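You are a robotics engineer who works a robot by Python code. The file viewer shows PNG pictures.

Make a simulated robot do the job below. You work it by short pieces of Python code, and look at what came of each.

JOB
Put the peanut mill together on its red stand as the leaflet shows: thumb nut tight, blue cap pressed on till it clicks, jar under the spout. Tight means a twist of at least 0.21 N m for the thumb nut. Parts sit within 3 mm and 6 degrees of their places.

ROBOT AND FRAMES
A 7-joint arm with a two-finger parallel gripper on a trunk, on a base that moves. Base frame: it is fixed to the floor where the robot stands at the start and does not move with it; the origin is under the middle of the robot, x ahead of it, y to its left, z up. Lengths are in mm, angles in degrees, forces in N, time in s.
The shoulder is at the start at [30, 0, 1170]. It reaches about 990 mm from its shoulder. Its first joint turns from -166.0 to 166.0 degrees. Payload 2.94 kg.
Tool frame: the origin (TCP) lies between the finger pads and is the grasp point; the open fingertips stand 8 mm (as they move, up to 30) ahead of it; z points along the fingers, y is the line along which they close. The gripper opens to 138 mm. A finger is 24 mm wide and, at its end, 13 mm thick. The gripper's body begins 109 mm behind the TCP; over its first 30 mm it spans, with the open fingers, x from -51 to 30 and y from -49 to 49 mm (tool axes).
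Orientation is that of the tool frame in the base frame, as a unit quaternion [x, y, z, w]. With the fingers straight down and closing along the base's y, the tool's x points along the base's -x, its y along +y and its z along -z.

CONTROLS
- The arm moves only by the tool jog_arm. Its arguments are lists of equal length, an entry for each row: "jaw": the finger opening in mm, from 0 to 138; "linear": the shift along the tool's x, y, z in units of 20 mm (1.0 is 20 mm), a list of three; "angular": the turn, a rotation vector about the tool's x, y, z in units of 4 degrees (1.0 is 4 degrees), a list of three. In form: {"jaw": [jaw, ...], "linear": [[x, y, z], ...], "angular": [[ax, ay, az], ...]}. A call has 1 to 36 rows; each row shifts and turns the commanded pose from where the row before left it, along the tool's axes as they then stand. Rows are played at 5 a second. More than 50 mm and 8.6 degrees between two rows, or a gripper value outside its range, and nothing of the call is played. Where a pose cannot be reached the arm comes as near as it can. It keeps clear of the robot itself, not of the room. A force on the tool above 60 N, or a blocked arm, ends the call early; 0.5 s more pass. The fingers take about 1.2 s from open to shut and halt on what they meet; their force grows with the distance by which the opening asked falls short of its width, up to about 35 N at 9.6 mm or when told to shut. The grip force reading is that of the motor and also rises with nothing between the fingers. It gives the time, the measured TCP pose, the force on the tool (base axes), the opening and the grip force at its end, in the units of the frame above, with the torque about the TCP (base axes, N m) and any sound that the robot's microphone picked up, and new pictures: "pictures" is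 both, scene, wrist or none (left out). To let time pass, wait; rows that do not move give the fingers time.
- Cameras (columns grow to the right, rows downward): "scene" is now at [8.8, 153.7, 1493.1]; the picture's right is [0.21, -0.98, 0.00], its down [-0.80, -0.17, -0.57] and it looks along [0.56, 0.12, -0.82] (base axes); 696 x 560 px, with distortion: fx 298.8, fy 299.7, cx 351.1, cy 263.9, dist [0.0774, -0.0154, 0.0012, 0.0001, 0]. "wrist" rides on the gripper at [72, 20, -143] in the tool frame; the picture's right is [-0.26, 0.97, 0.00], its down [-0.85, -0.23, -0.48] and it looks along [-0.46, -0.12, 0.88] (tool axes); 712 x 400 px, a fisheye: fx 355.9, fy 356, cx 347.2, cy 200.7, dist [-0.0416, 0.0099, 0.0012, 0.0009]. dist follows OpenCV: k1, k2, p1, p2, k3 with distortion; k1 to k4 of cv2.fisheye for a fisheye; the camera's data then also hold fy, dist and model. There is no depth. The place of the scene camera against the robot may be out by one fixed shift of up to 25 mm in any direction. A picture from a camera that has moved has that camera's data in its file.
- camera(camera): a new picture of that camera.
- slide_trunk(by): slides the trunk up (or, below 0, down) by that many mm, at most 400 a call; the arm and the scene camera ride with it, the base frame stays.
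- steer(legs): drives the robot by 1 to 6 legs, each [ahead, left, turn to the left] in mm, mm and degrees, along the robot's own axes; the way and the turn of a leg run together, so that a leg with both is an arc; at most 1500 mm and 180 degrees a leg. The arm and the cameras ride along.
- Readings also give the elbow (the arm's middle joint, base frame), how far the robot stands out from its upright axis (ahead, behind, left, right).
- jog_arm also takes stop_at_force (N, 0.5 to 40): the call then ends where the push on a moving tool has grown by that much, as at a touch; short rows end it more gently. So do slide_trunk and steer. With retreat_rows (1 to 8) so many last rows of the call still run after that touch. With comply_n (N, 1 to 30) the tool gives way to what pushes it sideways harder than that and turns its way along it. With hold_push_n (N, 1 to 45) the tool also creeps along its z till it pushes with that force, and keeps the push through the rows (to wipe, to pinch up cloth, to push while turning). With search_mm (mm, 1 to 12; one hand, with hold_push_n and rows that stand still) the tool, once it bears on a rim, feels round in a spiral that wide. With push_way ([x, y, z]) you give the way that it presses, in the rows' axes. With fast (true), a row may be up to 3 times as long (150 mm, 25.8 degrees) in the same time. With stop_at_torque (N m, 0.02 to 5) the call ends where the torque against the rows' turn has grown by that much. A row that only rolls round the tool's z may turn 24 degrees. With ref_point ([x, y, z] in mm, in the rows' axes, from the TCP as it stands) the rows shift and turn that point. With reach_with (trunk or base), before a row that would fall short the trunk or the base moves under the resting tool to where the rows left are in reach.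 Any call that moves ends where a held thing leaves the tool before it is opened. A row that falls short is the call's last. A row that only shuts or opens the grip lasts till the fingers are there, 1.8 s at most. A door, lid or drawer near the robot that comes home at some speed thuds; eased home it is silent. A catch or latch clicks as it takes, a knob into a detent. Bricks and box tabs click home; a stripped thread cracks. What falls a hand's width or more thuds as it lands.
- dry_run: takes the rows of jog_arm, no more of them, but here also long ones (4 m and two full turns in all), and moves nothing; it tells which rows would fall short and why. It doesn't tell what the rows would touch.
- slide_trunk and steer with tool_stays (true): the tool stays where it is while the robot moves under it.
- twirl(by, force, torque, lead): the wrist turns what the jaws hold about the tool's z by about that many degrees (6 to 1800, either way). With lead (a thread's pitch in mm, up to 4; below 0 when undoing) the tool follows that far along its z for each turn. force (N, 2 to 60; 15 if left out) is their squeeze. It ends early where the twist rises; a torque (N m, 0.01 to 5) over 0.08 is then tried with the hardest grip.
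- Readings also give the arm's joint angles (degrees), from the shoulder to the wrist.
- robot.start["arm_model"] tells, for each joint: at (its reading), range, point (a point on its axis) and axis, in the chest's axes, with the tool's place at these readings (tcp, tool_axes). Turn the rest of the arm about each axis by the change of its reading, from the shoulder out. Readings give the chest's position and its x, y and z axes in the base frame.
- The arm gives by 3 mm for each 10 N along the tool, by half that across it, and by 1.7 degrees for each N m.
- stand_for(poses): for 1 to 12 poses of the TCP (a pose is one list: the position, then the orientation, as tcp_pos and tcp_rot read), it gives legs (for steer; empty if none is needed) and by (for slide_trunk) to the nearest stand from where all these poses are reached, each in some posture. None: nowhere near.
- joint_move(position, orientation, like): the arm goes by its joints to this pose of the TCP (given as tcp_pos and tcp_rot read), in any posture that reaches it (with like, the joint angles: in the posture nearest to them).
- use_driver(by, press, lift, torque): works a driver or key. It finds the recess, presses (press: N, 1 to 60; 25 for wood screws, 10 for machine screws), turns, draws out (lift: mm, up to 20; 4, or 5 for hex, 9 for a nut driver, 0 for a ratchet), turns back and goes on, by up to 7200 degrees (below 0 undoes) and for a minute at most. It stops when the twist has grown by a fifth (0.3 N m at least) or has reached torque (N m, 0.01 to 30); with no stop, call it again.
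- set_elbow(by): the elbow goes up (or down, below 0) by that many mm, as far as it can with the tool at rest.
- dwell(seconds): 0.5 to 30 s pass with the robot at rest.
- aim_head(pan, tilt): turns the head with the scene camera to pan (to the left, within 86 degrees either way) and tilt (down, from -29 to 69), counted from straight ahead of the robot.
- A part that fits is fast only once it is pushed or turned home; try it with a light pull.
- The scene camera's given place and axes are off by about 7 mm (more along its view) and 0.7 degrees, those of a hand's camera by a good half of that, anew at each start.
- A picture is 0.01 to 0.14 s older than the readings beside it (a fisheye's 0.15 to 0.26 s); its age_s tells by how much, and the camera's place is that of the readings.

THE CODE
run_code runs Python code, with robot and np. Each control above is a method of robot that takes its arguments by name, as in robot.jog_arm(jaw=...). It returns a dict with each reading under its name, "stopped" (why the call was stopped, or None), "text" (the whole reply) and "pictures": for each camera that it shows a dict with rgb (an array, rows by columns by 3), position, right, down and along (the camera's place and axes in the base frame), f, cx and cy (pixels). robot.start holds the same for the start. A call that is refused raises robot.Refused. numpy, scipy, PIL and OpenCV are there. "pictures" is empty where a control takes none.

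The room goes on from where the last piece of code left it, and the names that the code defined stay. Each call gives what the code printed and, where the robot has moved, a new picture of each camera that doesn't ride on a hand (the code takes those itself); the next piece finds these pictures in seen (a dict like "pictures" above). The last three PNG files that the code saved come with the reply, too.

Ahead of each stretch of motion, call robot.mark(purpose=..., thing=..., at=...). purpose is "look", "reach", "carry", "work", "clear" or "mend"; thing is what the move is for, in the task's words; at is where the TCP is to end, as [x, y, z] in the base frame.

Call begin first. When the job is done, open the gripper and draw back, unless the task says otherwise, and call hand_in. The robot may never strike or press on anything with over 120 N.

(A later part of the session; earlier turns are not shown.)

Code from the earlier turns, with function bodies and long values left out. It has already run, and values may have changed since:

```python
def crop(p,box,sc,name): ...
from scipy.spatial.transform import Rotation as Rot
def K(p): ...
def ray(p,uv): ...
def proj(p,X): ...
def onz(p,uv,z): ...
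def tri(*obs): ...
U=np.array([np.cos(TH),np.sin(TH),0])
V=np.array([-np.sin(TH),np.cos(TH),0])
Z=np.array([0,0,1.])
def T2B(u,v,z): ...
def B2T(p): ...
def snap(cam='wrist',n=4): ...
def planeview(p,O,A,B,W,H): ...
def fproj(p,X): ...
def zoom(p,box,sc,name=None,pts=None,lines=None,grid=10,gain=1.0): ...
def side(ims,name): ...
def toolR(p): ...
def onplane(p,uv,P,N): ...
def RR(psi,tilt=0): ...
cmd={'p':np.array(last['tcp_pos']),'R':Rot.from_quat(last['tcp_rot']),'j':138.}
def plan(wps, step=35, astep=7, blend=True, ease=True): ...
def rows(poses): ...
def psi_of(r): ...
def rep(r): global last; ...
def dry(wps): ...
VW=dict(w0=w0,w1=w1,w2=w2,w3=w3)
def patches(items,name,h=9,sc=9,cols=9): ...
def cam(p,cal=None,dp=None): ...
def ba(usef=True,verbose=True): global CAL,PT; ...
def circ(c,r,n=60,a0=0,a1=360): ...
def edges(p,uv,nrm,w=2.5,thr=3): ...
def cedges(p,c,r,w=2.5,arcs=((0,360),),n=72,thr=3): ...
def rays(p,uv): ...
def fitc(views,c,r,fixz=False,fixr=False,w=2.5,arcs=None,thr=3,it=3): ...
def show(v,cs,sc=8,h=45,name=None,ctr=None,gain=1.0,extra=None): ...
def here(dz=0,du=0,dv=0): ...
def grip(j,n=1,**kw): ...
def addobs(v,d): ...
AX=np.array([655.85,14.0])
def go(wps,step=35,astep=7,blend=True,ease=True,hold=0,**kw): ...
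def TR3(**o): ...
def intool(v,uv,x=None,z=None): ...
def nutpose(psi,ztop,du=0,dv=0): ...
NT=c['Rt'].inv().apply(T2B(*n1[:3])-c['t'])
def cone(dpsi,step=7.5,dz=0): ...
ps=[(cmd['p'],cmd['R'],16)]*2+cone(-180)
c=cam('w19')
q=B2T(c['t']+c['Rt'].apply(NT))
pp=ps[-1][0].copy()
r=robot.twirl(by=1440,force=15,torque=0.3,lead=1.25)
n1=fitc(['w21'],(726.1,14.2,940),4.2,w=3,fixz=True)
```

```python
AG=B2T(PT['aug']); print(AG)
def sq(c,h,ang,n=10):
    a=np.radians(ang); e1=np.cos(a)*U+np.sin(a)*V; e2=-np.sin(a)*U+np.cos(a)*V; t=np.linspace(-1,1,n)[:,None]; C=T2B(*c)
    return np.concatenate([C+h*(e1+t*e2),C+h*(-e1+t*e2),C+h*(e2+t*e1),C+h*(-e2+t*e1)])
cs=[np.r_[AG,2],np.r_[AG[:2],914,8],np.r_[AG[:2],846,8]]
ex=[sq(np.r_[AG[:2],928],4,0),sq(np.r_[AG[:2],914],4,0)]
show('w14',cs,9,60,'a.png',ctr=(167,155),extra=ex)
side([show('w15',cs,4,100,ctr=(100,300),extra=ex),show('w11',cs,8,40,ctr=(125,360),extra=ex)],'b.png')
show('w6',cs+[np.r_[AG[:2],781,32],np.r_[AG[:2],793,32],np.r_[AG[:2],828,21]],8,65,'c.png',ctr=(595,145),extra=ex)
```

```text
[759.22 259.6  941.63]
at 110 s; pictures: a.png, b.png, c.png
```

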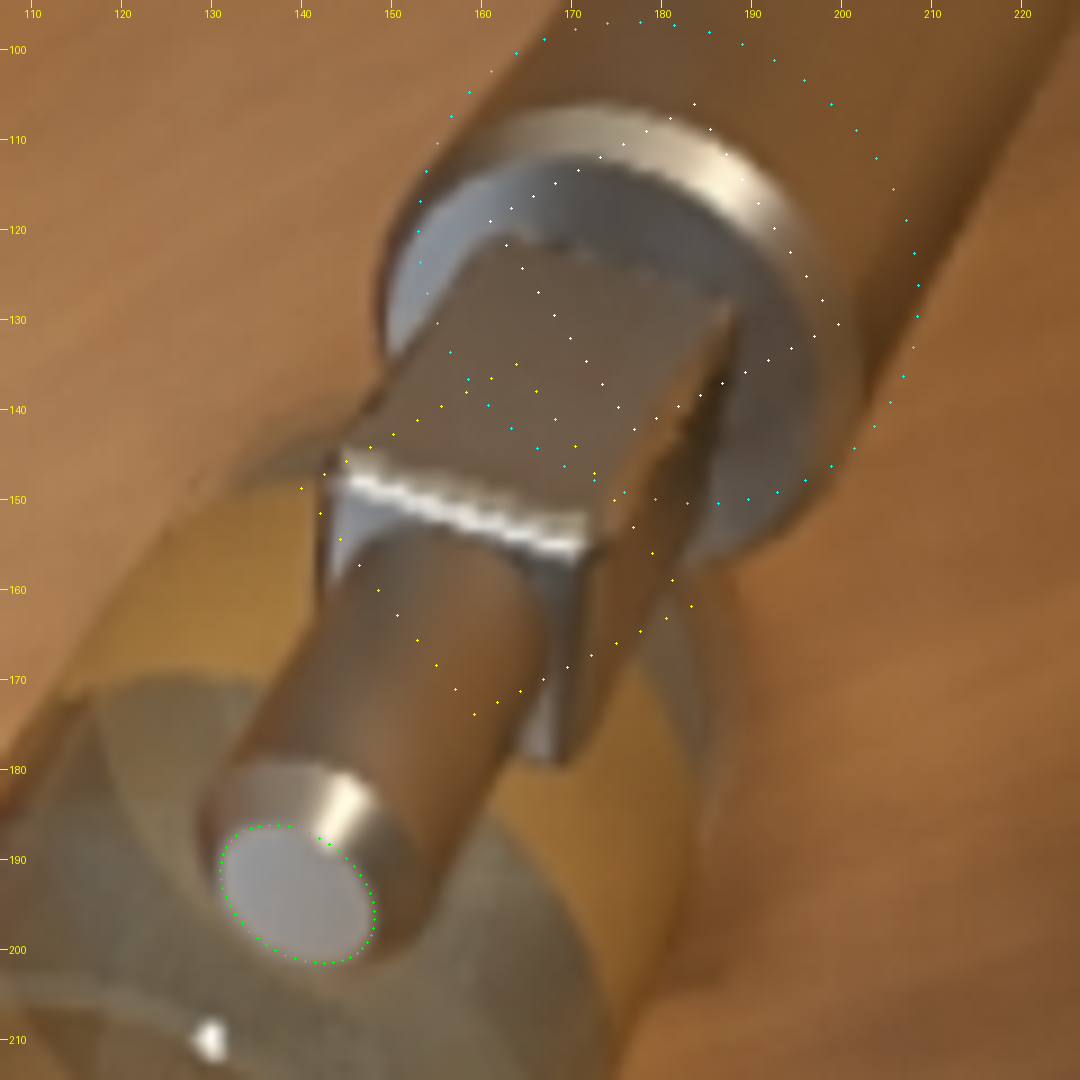

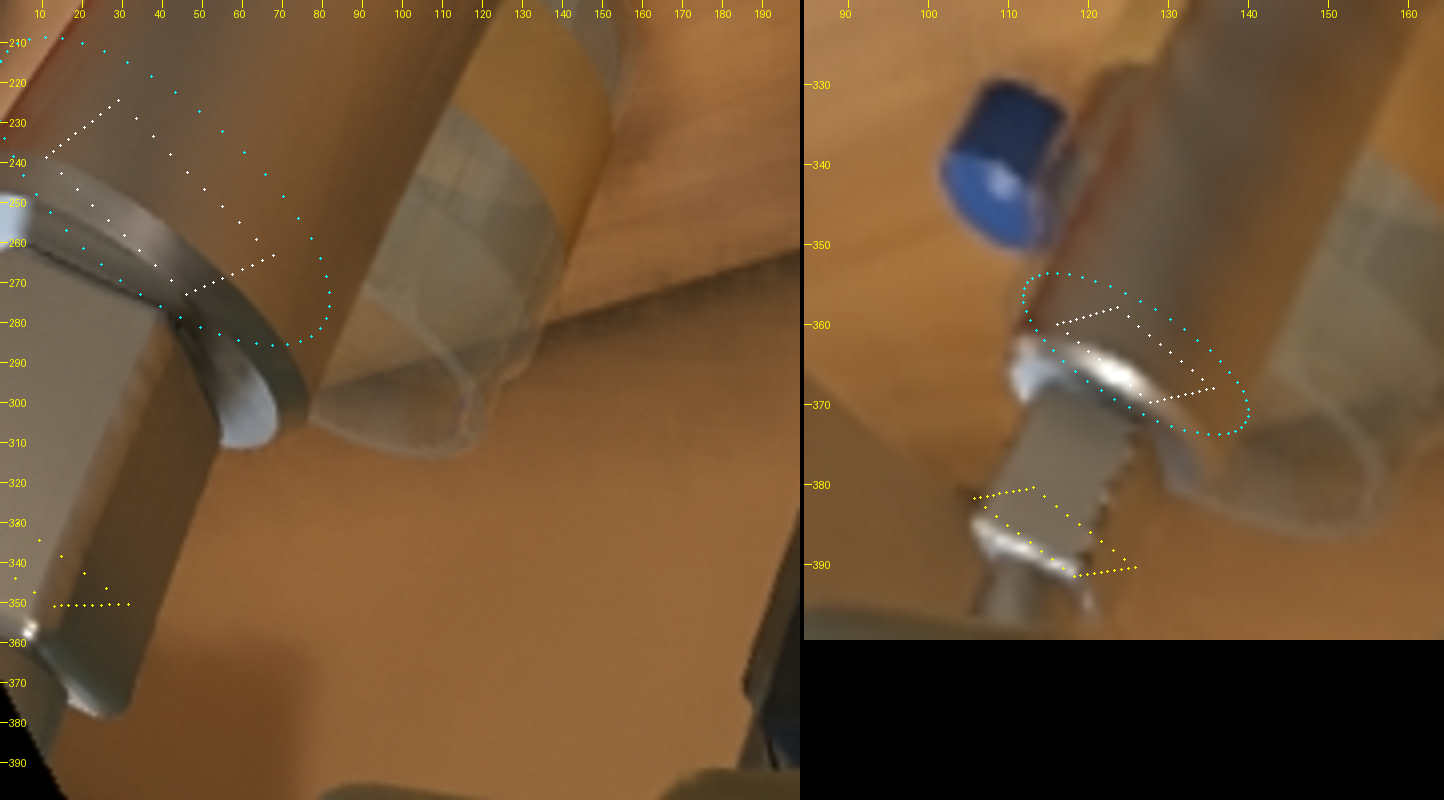

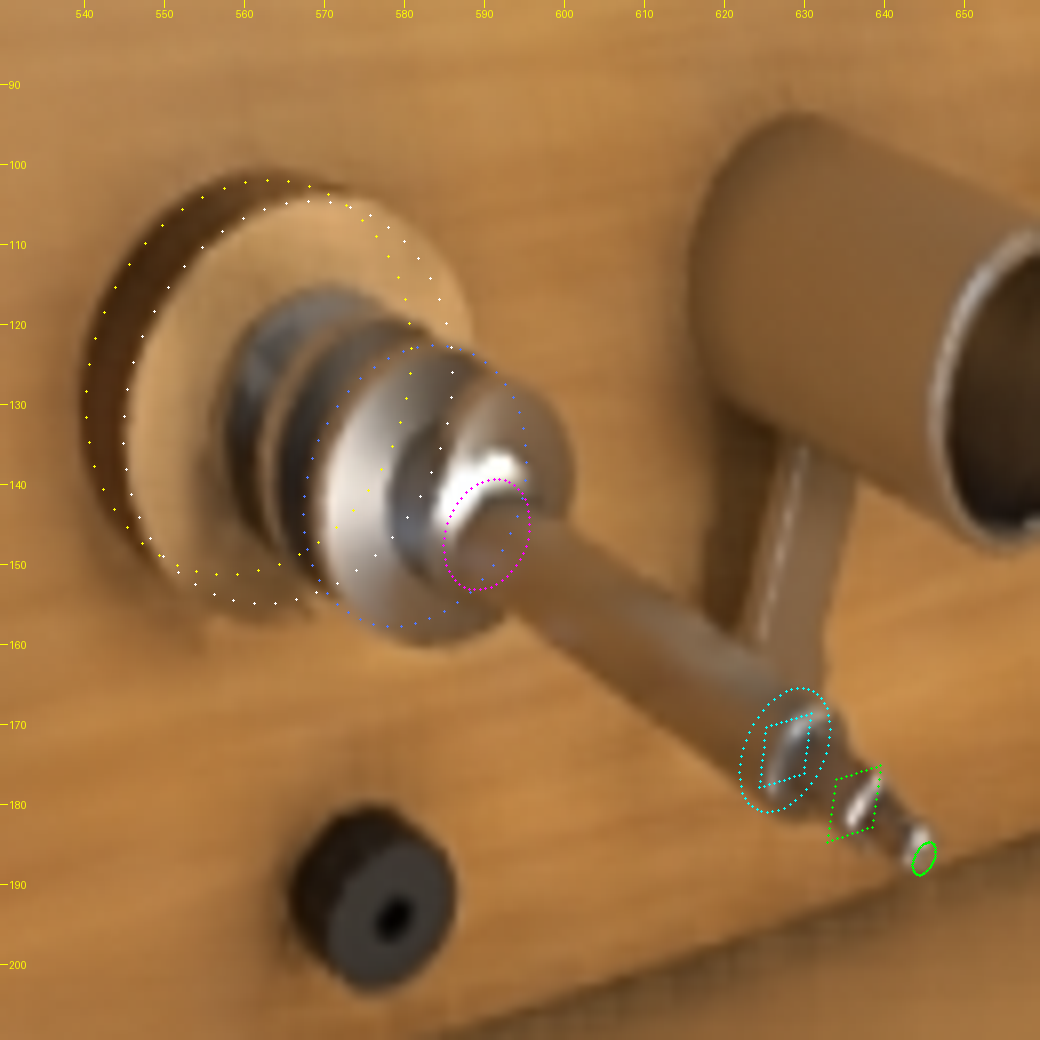

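```python
c=cam('w14')
for z in (930,931):
    P=np.array([B2T(onz(c,uv,z)) for uv in [(143,147.5),(171.5,156),(168,179.5)]]); print(P,(P[0]+P[2])/2,[ (np.degrees(np.arctan2(*(P[i+1]-P[i])[[1,0]])).round(1),np.linalg.norm(P[i+1]-P[i]).round(2)) for i in (0,1)])
P=np.array([B2T(onz(c,uv,930.3)) for uv in [(146,147.8),(170,155.2)]]);print(np.degrees(np.arctan2(*(P[1]-P[0])[[1,0]])))
sh=fitc(['w14','w15'],np.r_[AG[:2],919],6.5,w=3,arcs={'w14':((60,260),),'w15':((40,130),)})
ex=[sq(np.r_[AG[:2],930.7],4,-34),sq(np.r_[AG[:2],918.7],4,-34)]
show('w14',[sh],9,55,'a.png',ctr=(167,155),extra=ex)
# crank
print('knob',TR3(w1=(226,103),w17=(548,16),w0=(497.5,99.3)), B2T(PT['crank']))
CK=B2T(PT['crank'])
side([show('w17',[np.r_[CK,4]],7,55,ctr=(535,55),extra=[sq(CK,11,-12)],gain=1.5),show('w1',[np.r_[CK,4]],8,48,ctr=(258,95),extra=[sq(CK,11,-12)],gain=1.5)],'b.png')
```

```text
[[754.71 258.24 930.  ]
 [759.79 263.37 930.  ]
 [764.65 258.37 930.  ]] [759.68 258.3  930.  ] [(np.float64(45.3), np.float64(7.22)), (np.float64(-45.9), np.float64(6.97))]
[[754.4  259.08 931.  ]
 [759.4  264.13 931.  ]
 [764.17 259.2  931.  ]] [759.29 259.14 931.  ] [(np.float64(45.3), np.float64(7.11)), (np.float64(-45.9), np.float64(6.86))]
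44.68099459117743
   circle [759.38 259.15 918.89   6.69] n [38, 11] med px 0.13
   tri [524.09  35.02 827.7 ] [1.0, 1.1, 1.4]
knob [524.09  35.02 827.7 ] [544.58 117.85 792.99]
at 110 s; pictures: a.png, b.png
```

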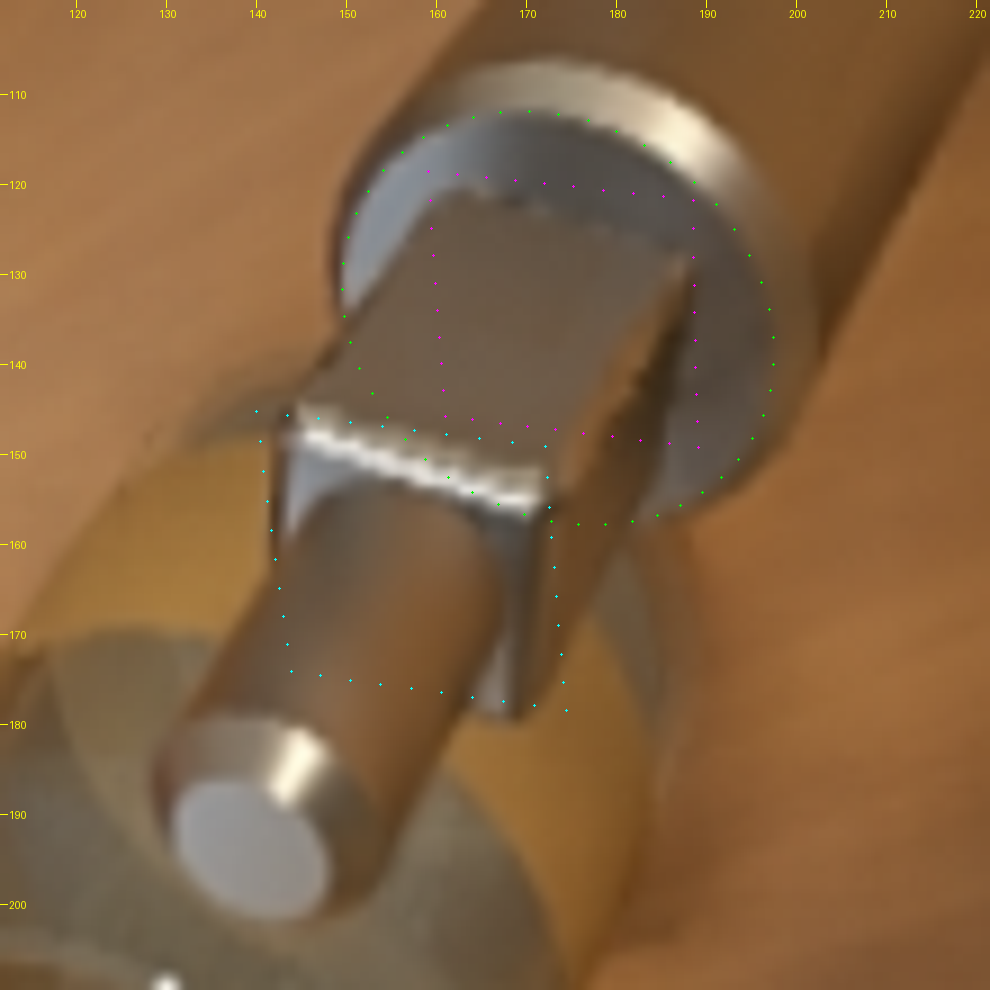

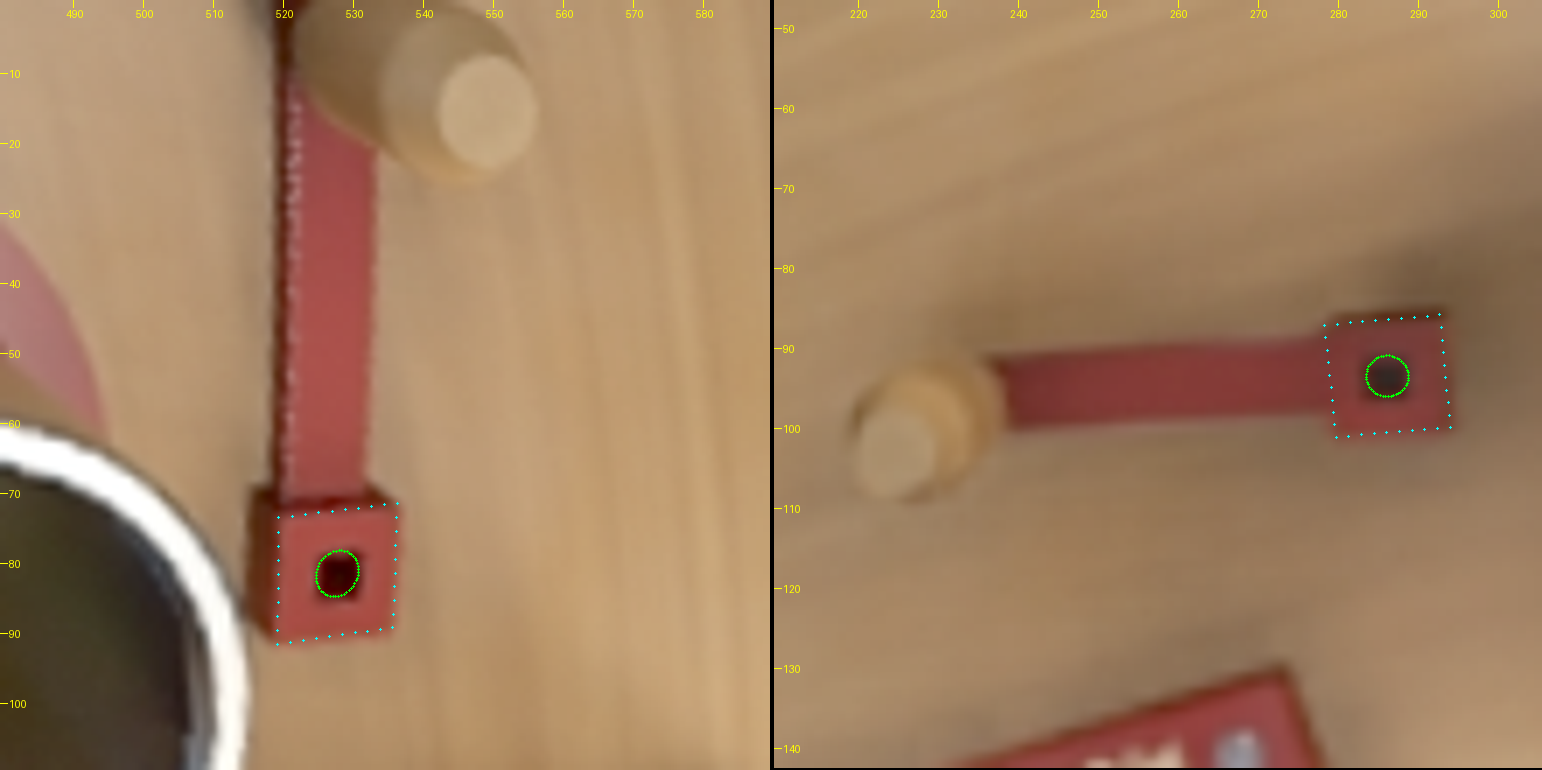

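```python
cmd.update(p=T2B(726.7,13.8,957.5))
robot.mark(purpose='clear',thing='thumb nut',at=T2B(728,16,1020).tolist())
robot.mark(purpose='reach',thing='auger',at=T2B(759.4,259.4,923).tolist())
go([((727,14,1025),RR(-150),42),((757,250,1025),RR(-50),40),((759.4,259.4,985),RR(-45.3),36)],astep=8)
VW['w22']=snap(); crop(VW['w22'],(0,0,712,400),2,'a.png')
a1=fitc(['w22'],AG,2,w=3,fixz=True,fixr=True)
a2=fitc(['w22'],np.r_[a1[:2],833],21.5,w=3,fixz=True,arcs={'w22':((-150,30),)})
a3=fitc(['w22'],np.r_[a1[:2],793],33,w=3,fixz=True)
show('w22',[a1,a2,a3,np.r_[a1[:2],918,7.5]],9,55,'b.png',ctr=(343,125),extra=[sq(np.r_[a1[:2],931],3.6,44.7)])
```

```text
t 114.4 tcp [760.34 259.21 984.6 ] cmd [759.4 259.4 985. ] psi -45.0 zax [  0.    0.  -57.3] F [-0.44 -0.06 -0.8 ] M [-0.   -0.01  0.01] grip 36.1 0.1 stop None
   q [-8.7, 44.8, -8.7, 75.6, 7.0, 60.2, 44.4] elbow [ 441.1   258.31 1402.1 ]
   >> joints allow a turn about the tool's z of: [150.0, -250.0]
   circle [759.96 262.21 941.63   2.  ] n [65] med px 0.21
   circle [760.78 262.13 833.    21.08] n [31] med px 0.17
   circle [760.99 261.07 793.    34.17] n [68] med px 0.19
at 114 s; pictures: scene, a.png, b.png
```

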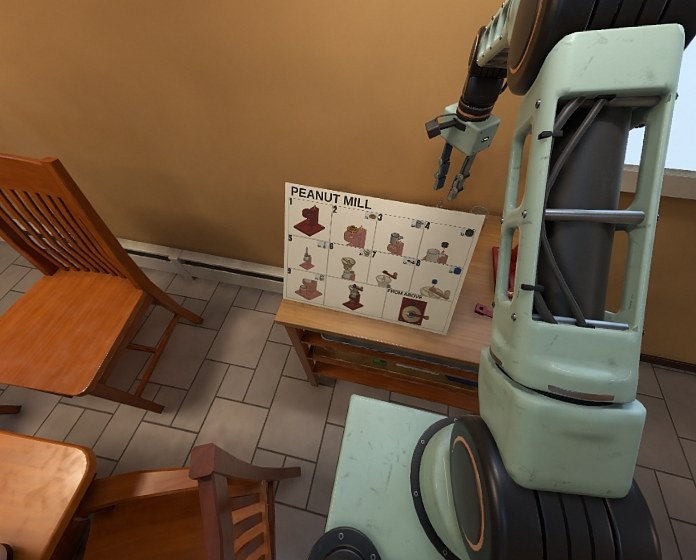

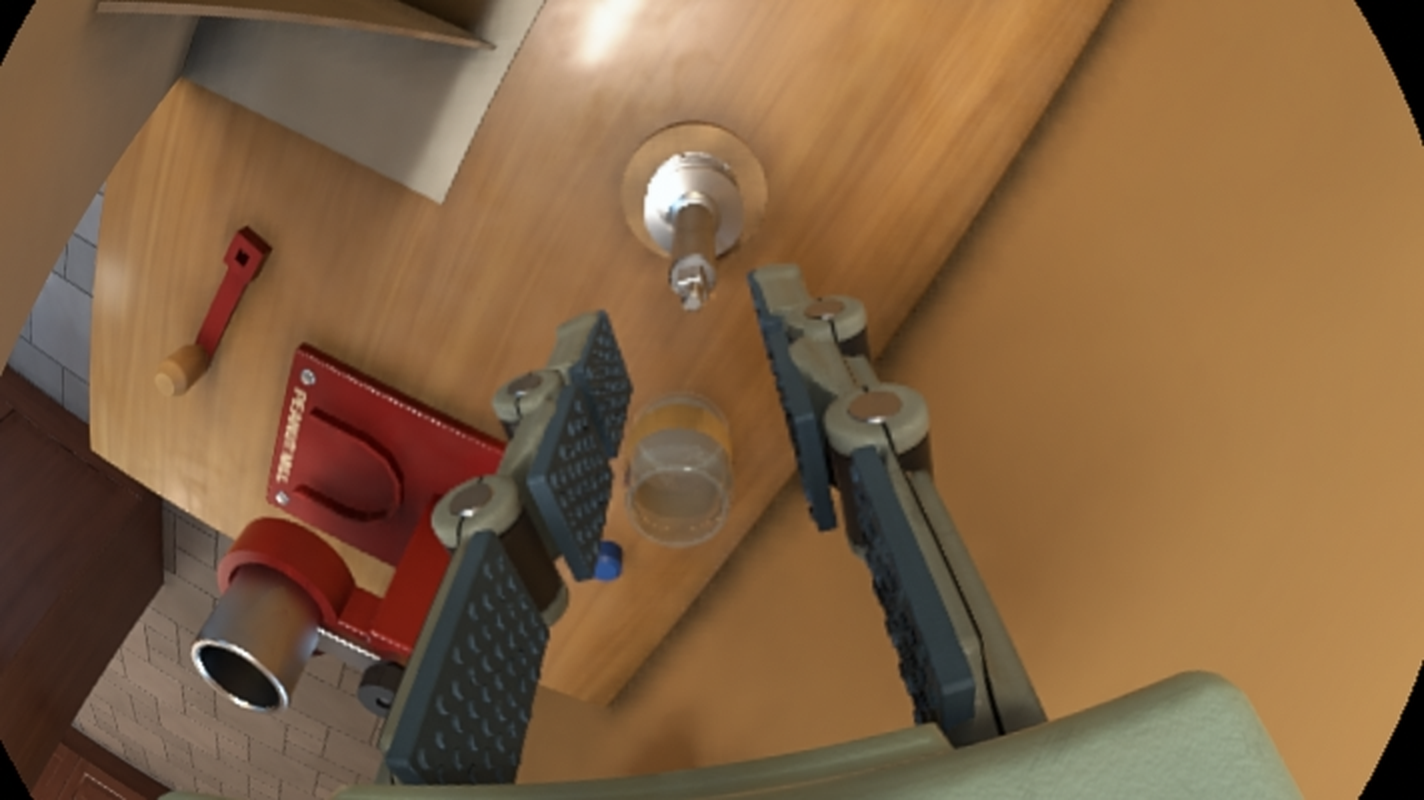

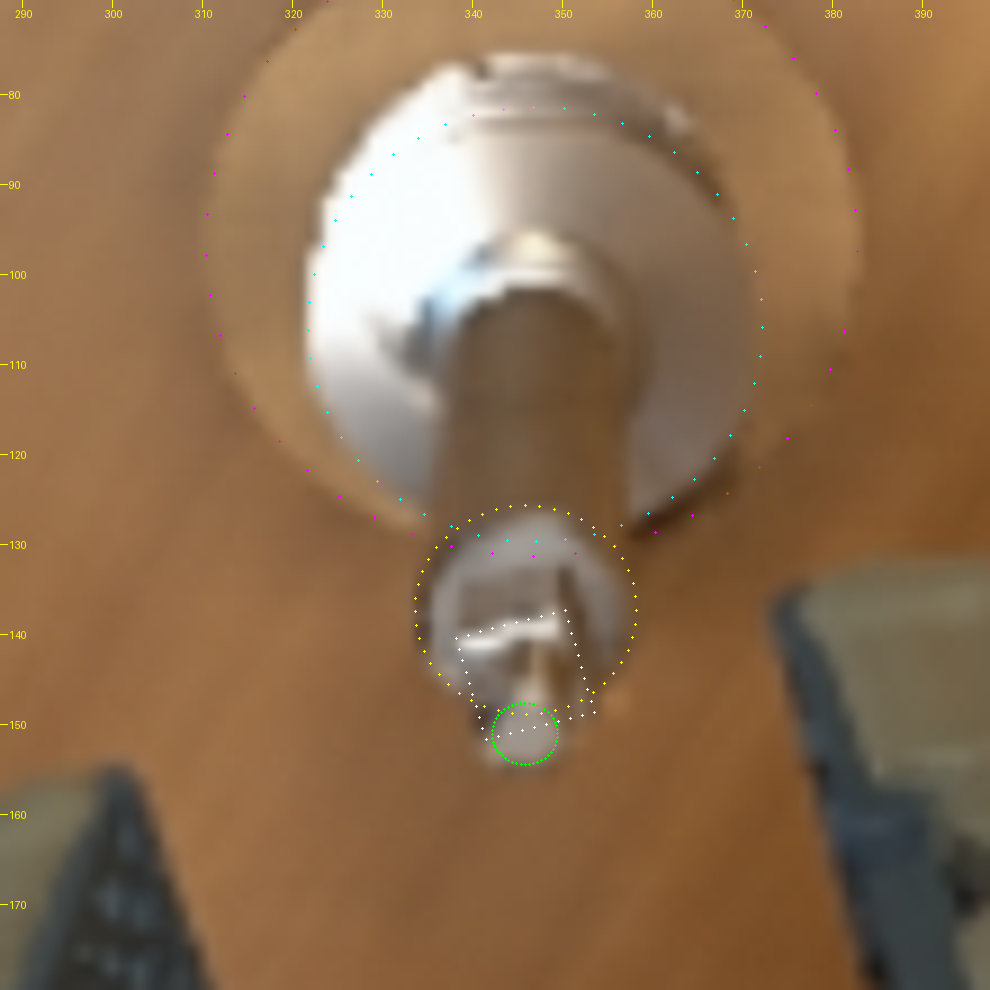

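```python
go([((759.4,261.6,922),RR(-45.3),32)],step=18)
VW['w23']=snap(n=2)
a1=fitc(['w23'],np.r_[B2T(VW['w23']['tcp'])[:2],941.6],2,w=3,fixz=True,fixr=True)
show('w23',[a1,np.r_[a1[:2],833,21.1],np.r_[a1[:2],793,34.2],np.r_[a1[:2],918,7.5]],6,80,'b.png',ctr=(343,150),extra=[sq(np.r_[a1[:2],931],3.6,44.7)])
```

```text
t 116.1 tcp [760.08 263.1  921.2 ] cmd [759.4 261.6 922. ] psi -45.2 zax [  0.    0.  -57.3] F [ 0.22 -1.23 -0.5 ] M [ 0.02 -0.04  0.01] grip 32.9 0.1 stop None
   q [-8.6, 49.9, -8.1, 77.4, 7.7, 53.2, 44.2] elbow [ 461.13  261.03 1374.8 ]
   >> joints allow a turn about the tool's z of: [150.0, -250.0]
   circle [759.66 261.82 941.6    2.  ] n [70] med px 0.22
at 116 s; pictures: scene, b.png
```

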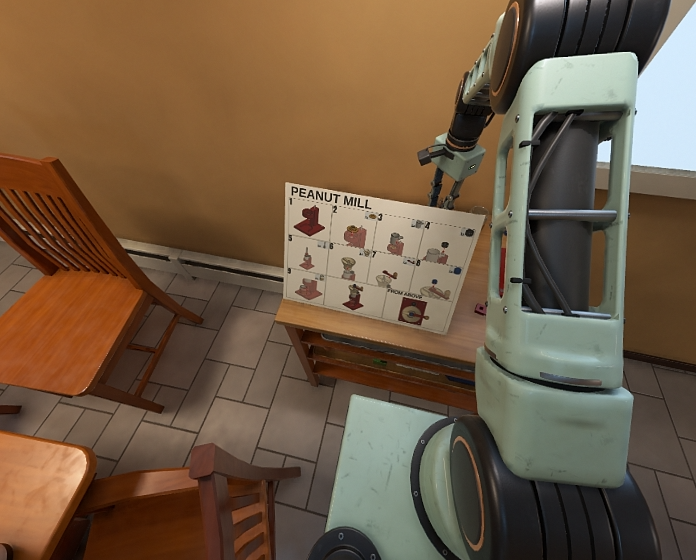

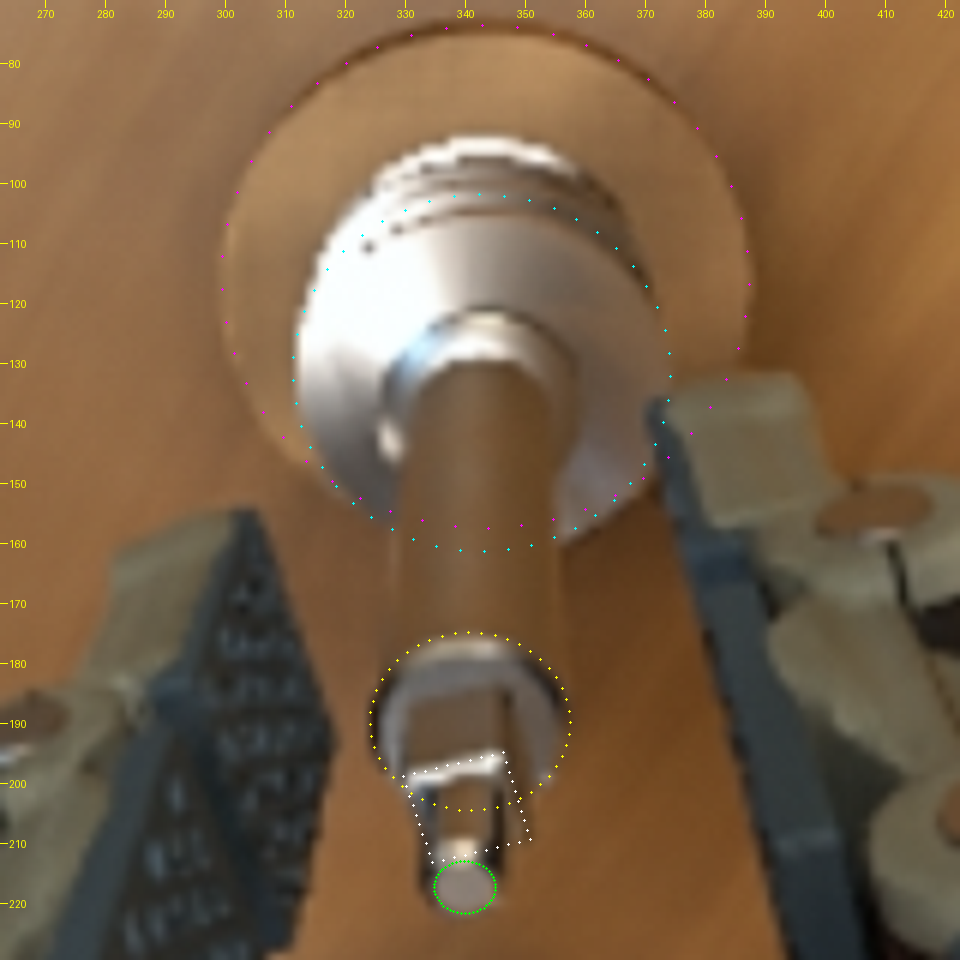

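```python
go([((759.0,260.7,922),RR(-45.3),24)],ease=False)
grip(0,2)
VW['w24']=snap(n=2)
robot.mark(purpose='carry',thing='auger',at=T2B(655.9,14,1041).tolist())
go([((759.0,260.7,962),RR(-45.3),0)],step=10,hold=1)
VW['w25']=snap()
ims=[]
for v in('w24','w25'):
    t=B2T(VW[v]['tcp']); a1=fitc([v],t+[0,0,20.2],2,w=3,fixz=True,fixr=True); print(a1[:3]-t)
    a2=fitc([v],t+[0,0,-89],21.1,w=2,fixz=True,fixr=True,arcs={v:((-170,-90),(-30,50))}); print(a2[:3]-t)
    ims.append(show(v,[a1,a2],4,90,ctr=(343,145),extra=[sq(a1[:3]-[0,0,10.6],3.6,44.7)]))
side(ims,'a.png')
```

```text
t 116.6 tcp [759.31 261.46 920.8 ] cmd [759.  260.7 922. ] psi -45.2 zax [  0.    0.  -57.3] F [ 0.25 -0.51  0.1 ] M [-0.   -0.04 -0.01] grip 24.1 0.1 stop None
   q [-8.5, 49.9, -8.1, 77.4, 7.7, 53.2, 44.1] elbow [ 461.13  261.03 1374.8 ]
   >> joints allow a turn about the tool's z of: [150.0, -250.0]
t 117.6 tcp [759.18 261.39 920.7 ] cmd [759.  260.7 922. ] psi -45.2 zax [  0.    0.  -57.3] F [-1.29  0.54 -0.3 ] M [ 0.01 -0.    0.02] grip 15.1 35.0 stop None
   q [-8.5, 49.9, -8.1, 77.4, 7.7, 53.2, 44.1] elbow [ 461.13  261.03 1374.8 ]
   >> mean force: [-0.39, 0.07, -0.3]
   >> joints allow a turn about the tool's z of: [150.0, -250.0]
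t 119.2 tcp [761.24 260.59 961.9 ] cmd [759.  260.7 962. ] psi -45.2 zax [ -0.06  -0.1  -57.3 ] F [ 0.76  0.06 -2.4 ] M [0.   0.01 0.  ] grip 15.1 34.9 stop None
   q [-8.8, 46.6, -8.5, 76.4, 7.3, 57.6, 44.5] elbow [ 443.47  263.74 1390.1 ]
   >> joints allow a turn about the tool's z of: [150.0, -250.0]
   circle [759.77 261.37 940.9    2.  ] n [70] med px 0.18
[ 0.59 -0.02 20.2 ]
   circle [759.56 261.14 831.7   21.1 ] n [22] med px 0.19
[  0.38  -0.25 -89.  ]
   circle [761.83 260.63 982.1    2.  ] n [70] med px 0.18
[ 0.6   0.03 20.2 ]
   circle [761.6  260.06 872.9   21.1 ] n [22] med px 0.28
[  0.37  -0.53 -89.  ]
at 119 s; pictures: scene, a.png
```

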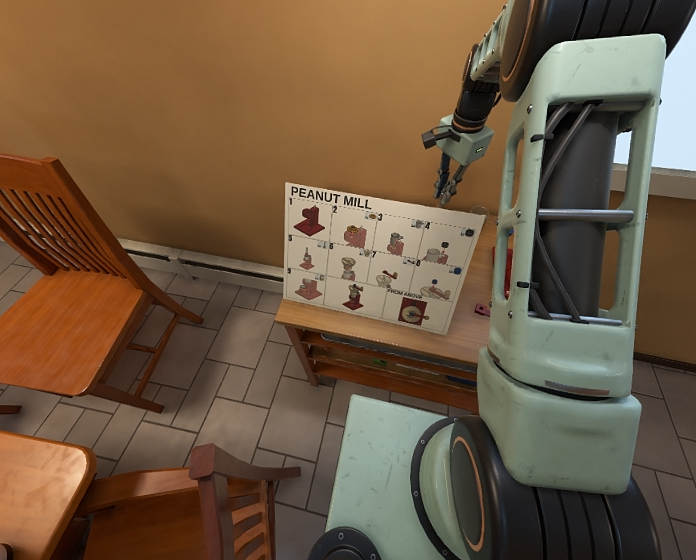

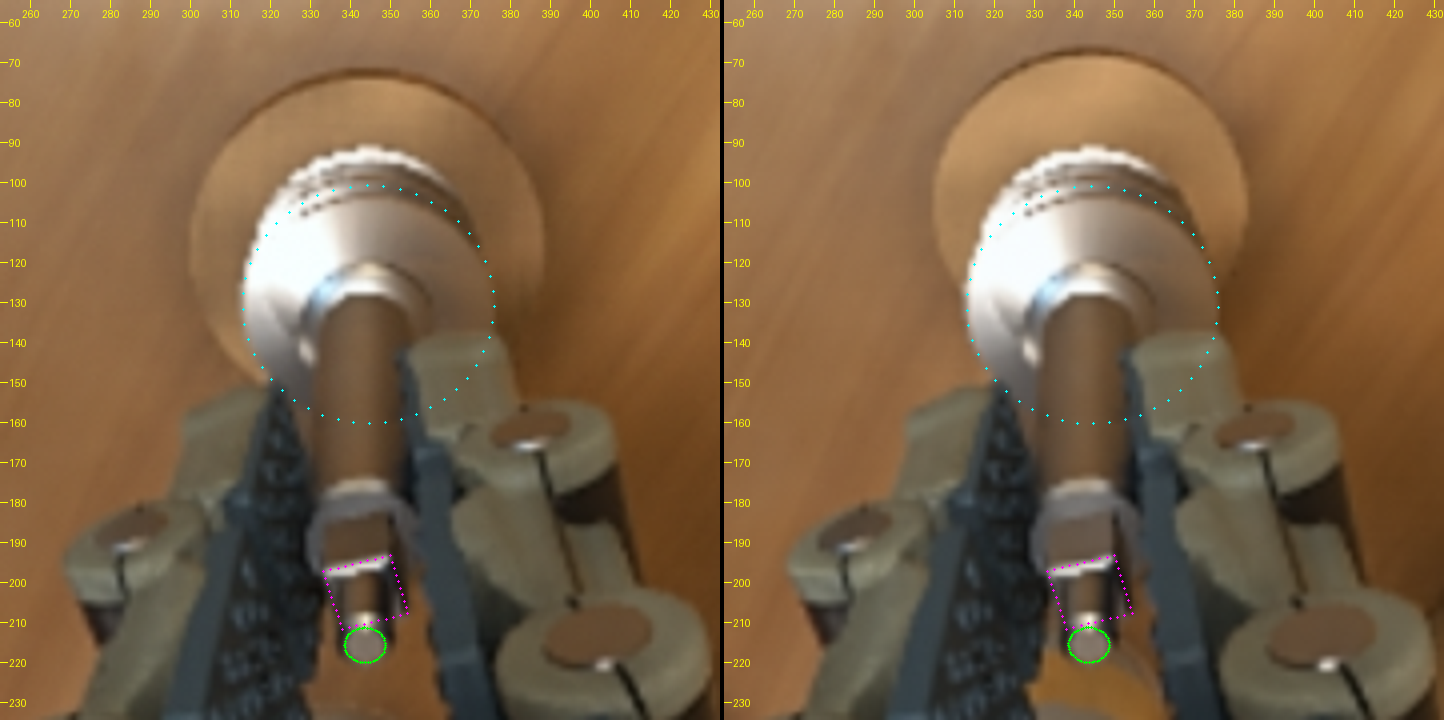

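```python
cmd['p']=cmd['p']+T2B(0.9,0.6,-0.4)
go([((758,258,1120),RR(-40),0),((657,16,1160),RR(0),0),((655.4,13.9,1114),RR(0),0)],hold=1)
VW['w26']=snap(); v='w26'
t=B2T(VW[v]['tcp']); a1=fitc([v],t+[0,0,20.2],2,w=3,fixz=True,fixr=True); print(a1[:3]-t)
a2=fitc([v],t+[0,0,-89],21.1,w=2,fixz=True,fixr=True,arcs={v:((-125,-45),(15,95))}); print(a2[:3]-t)
ro2=fitc([v],np.r_[AX,913.3],37,w=3,fixz=True,fixr=True,arcs={v:((80,260),)})
b2=fitc([v],np.r_[AX,964],23.7,w=2,fixz=True,fixr=True,arcs={v:((100,240),)})
show(v,[a1,a2,ro2,b2],6,90,'a.png',ctr=(343,135))
```

```text
t 122.9 tcp [ 655.11   13.79 1113.8 ] cmd [ 655.4   13.9 1114. ] psi -0.2 zax [ -0.02  -0.11 -57.3 ] F [-0.79 -0.15 -3.4 ] M [ 0.    0.   -0.03] grip 15.1 34.4 stop None
   q [19.1, 26.6, -5.7, 84.0, 2.5, 69.5, -24.7] elbow [ 343.9   156.71 1476.2 ]
   >> joints allow a turn about the tool's z of: [230.0, -160.0]
   circle [ 655.65   14.18 1134.      2.  ] n [72] med px 0.20
[ 0.54  0.39 20.2 ]
   circle [ 655.15   13.7  1024.8    21.1 ] n [26] med px 0.32
[  0.04  -0.1  -89.  ]
   circle [655.19  15.6  913.3   37.  ] n [29] med px 0.41
   circle [657.39  13.62 964.    23.7 ] n [28] med px 0.11
at 123 s; pictures: scene, a.png
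```

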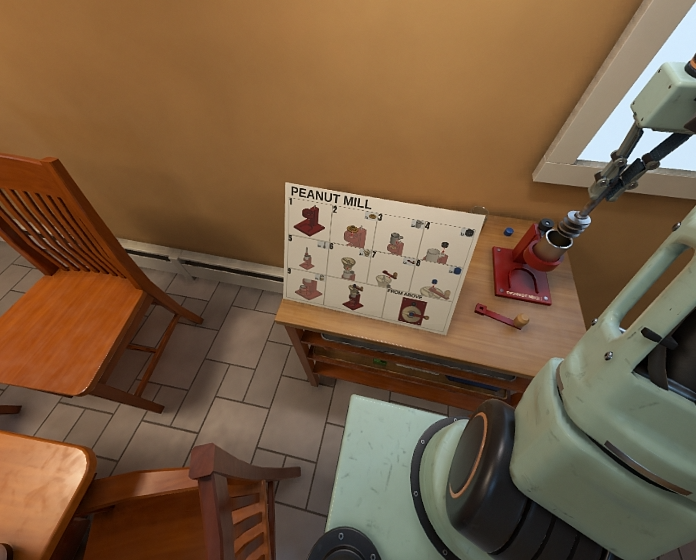

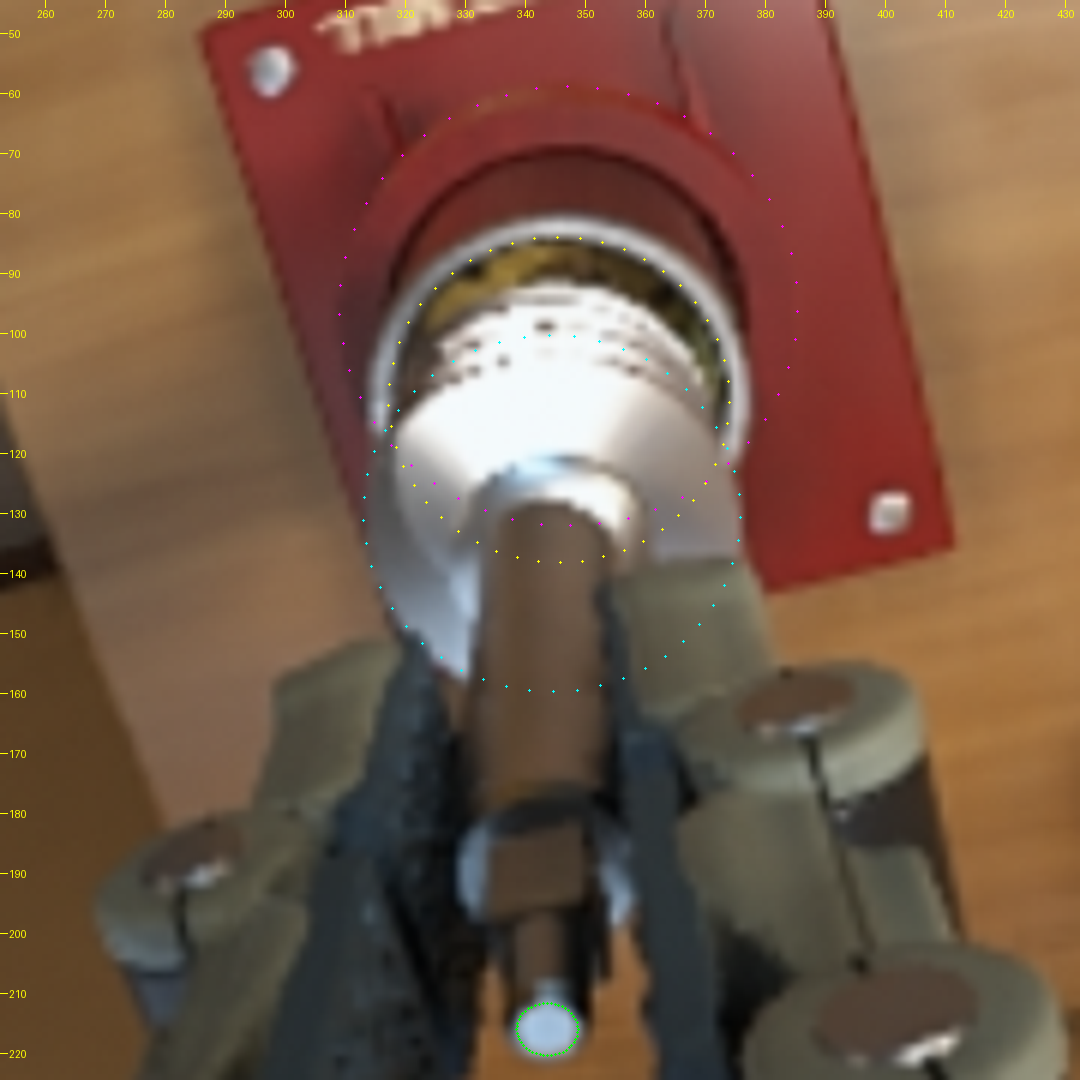

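```python
b3=fitc([v],np.r_[657,13.6,964],26.7,w=1.5,fixz=True,fixr=True,arcs={v:((80,250),)})
go([((656.6,13.9,1102),RR(0),0)],step=6,ease=False)
r=go([((656.6,13.9,1022),RR(0),0)],step=3.5,ease=False,stop_at_force=7)
VW['w27']=snap(); zoom(VW['w27'],(253,45,433,235),5,'a.png')
```

```text
circle [657.8   13.71 964.    26.7 ] n [34] med px 0.11
t 123.7 tcp [ 656.31   13.91 1101.6 ] cmd [ 656.6   13.9 1102. ] psi -0.2 zax [  0.09  -0.13 -57.3 ] F [-0.29 -0.22 -4.2 ] M [-0.02  0.01 -0.02] grip 15.1 35.1 stop None
   q [19.1, 27.4, -5.7, 84.7, 2.6, 67.9, -24.7] elbow [ 350.09  154.41 1471.7 ]
   >> joints allow a turn about the tool's z of: [230.0, -160.0]
t 128.6 tcp [ 656.74   12.39 1035.5 ] cmd [ 656.6   13.9 1034.9] psi -0.2 zax [  0.09  -0.13 -57.3 ] F [ 0.25 -0.19 -2.6 ] M [ 0.   -0.02 -0.02] grip 15.1 34.8 stop stopped in row 22: the force on the tool changed by as much as was asked; the commanded pose now lies on the row's line, as far along as the tool got
   q [19.4, 31.4, -5.4, 90.0, 3.1, 58.6, -25.1] elbow [ 367.91  145.63 1460.5 ]
   >> joints allow a turn about the tool's z of: [240.0, -190.0]
   >> stopped in row 22: the force on the tool changed by as much as was asked; the commanded pose now lies on the row's line, as far along as the tool got
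at 129 s; pictures: scene, a.png
```

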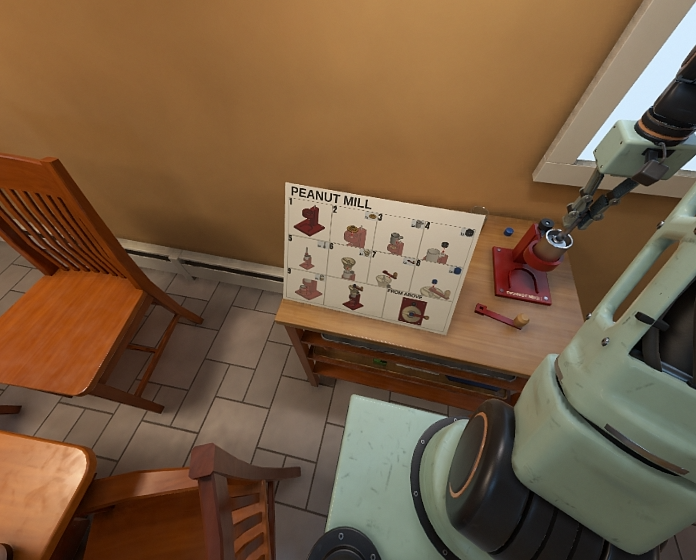

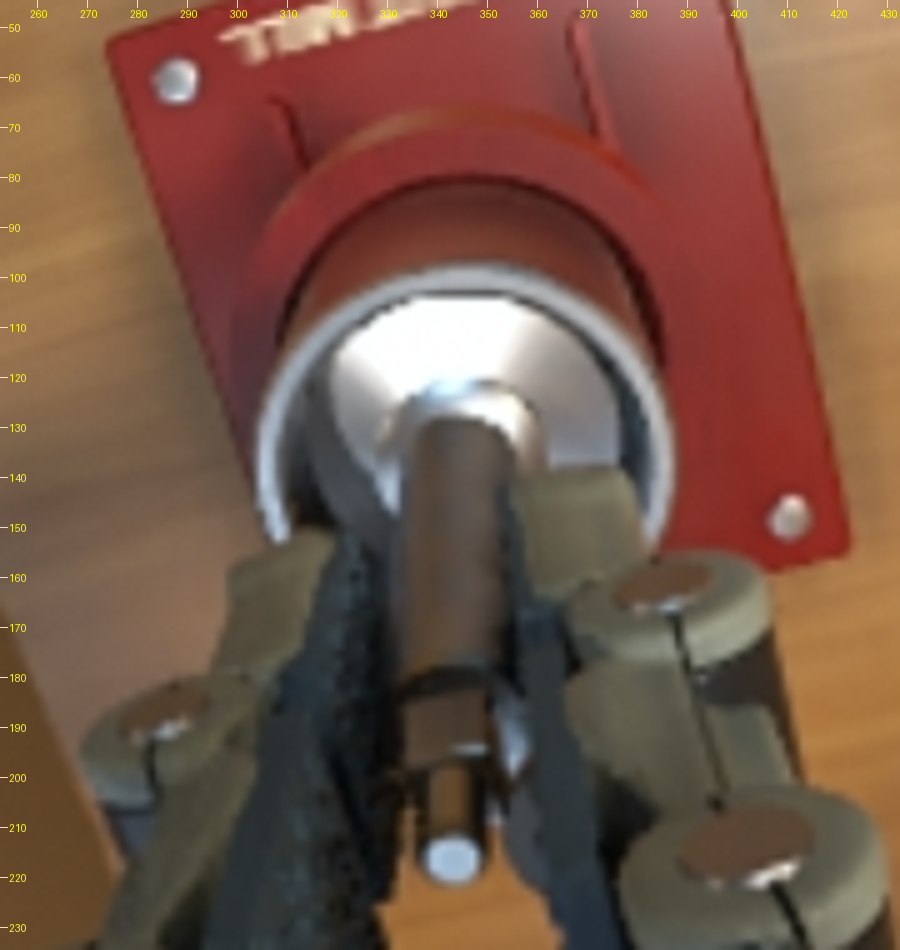

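```python
HP=B2T(PT['hop'])
h1=fitc(['w10','w11'],HP,8.5,w=3)
h2=fitc(['w10','w11'],h1[:3],13.5,w=3)
h3=fitc(['w2','w10','w11'],h1[:3]-[0,0,3],51,w=4,arcs={'w2':((40,280),)})
for v,uvs in dict(w10=[(461,55),(585,10),(470,75),(590,30)],w11=[(508,70),(652,18),(518,98),(657,43)]).items():
    P=np.array([B2T(onz(cam(v),uv,848)) for uv in uvs]); print(P,[np.degrees(np.arctan2(*(P[i+1]-P[i])[[1,0]])).round(1) for i in (0,2)])
TR3(w10=(470,75),w11=(518,98))
show('w11',[h1,h2,h3,np.r_[h1[:2],h1[2]-14,h2[3]],np.r_[h1[:2],781,27]],6,95,'a.png',ctr=(575,90))
side([show('w3',[h3,np.r_[h1[:2],781,30],np.r_[h1[:2],800,30]],9,45,ctr=(570,330),gain=1.4),show('w6',[h3,np.r_[h1[:2],781,30],np.r_[h1[:2],800,30]],8,45,ctr=(680,110),gain=1.4)],'b.png')
```

```text
circle [749.21 518.91 852.84   8.16] n [72, 72] med px 0.10
   circle [749.19 518.98 852.81  13.11] n [61, 64] med px 0.10
   circle [749.24 518.85 850.9   51.47] n [25, 48, 47] med px 0.20
[[741.34 469.93 848.  ]
 [745.03 570.62 848.  ]
 [755.01 470.05 848.  ]
 [759.32 569.35 848.  ]] [np.float64(87.9), np.float64(87.5)]
[[741.28 470.45 848.  ]
 [745.59 570.7  848.  ]
 [755.11 470.43 848.  ]
 [759.79 570.3  848.  ]] [np.float64(87.5), np.float64(87.3)]
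   tri [754.42 469.72 849.8 ] [0.1, 0.1]
at 129 s; pictures: a.png, b.png
```

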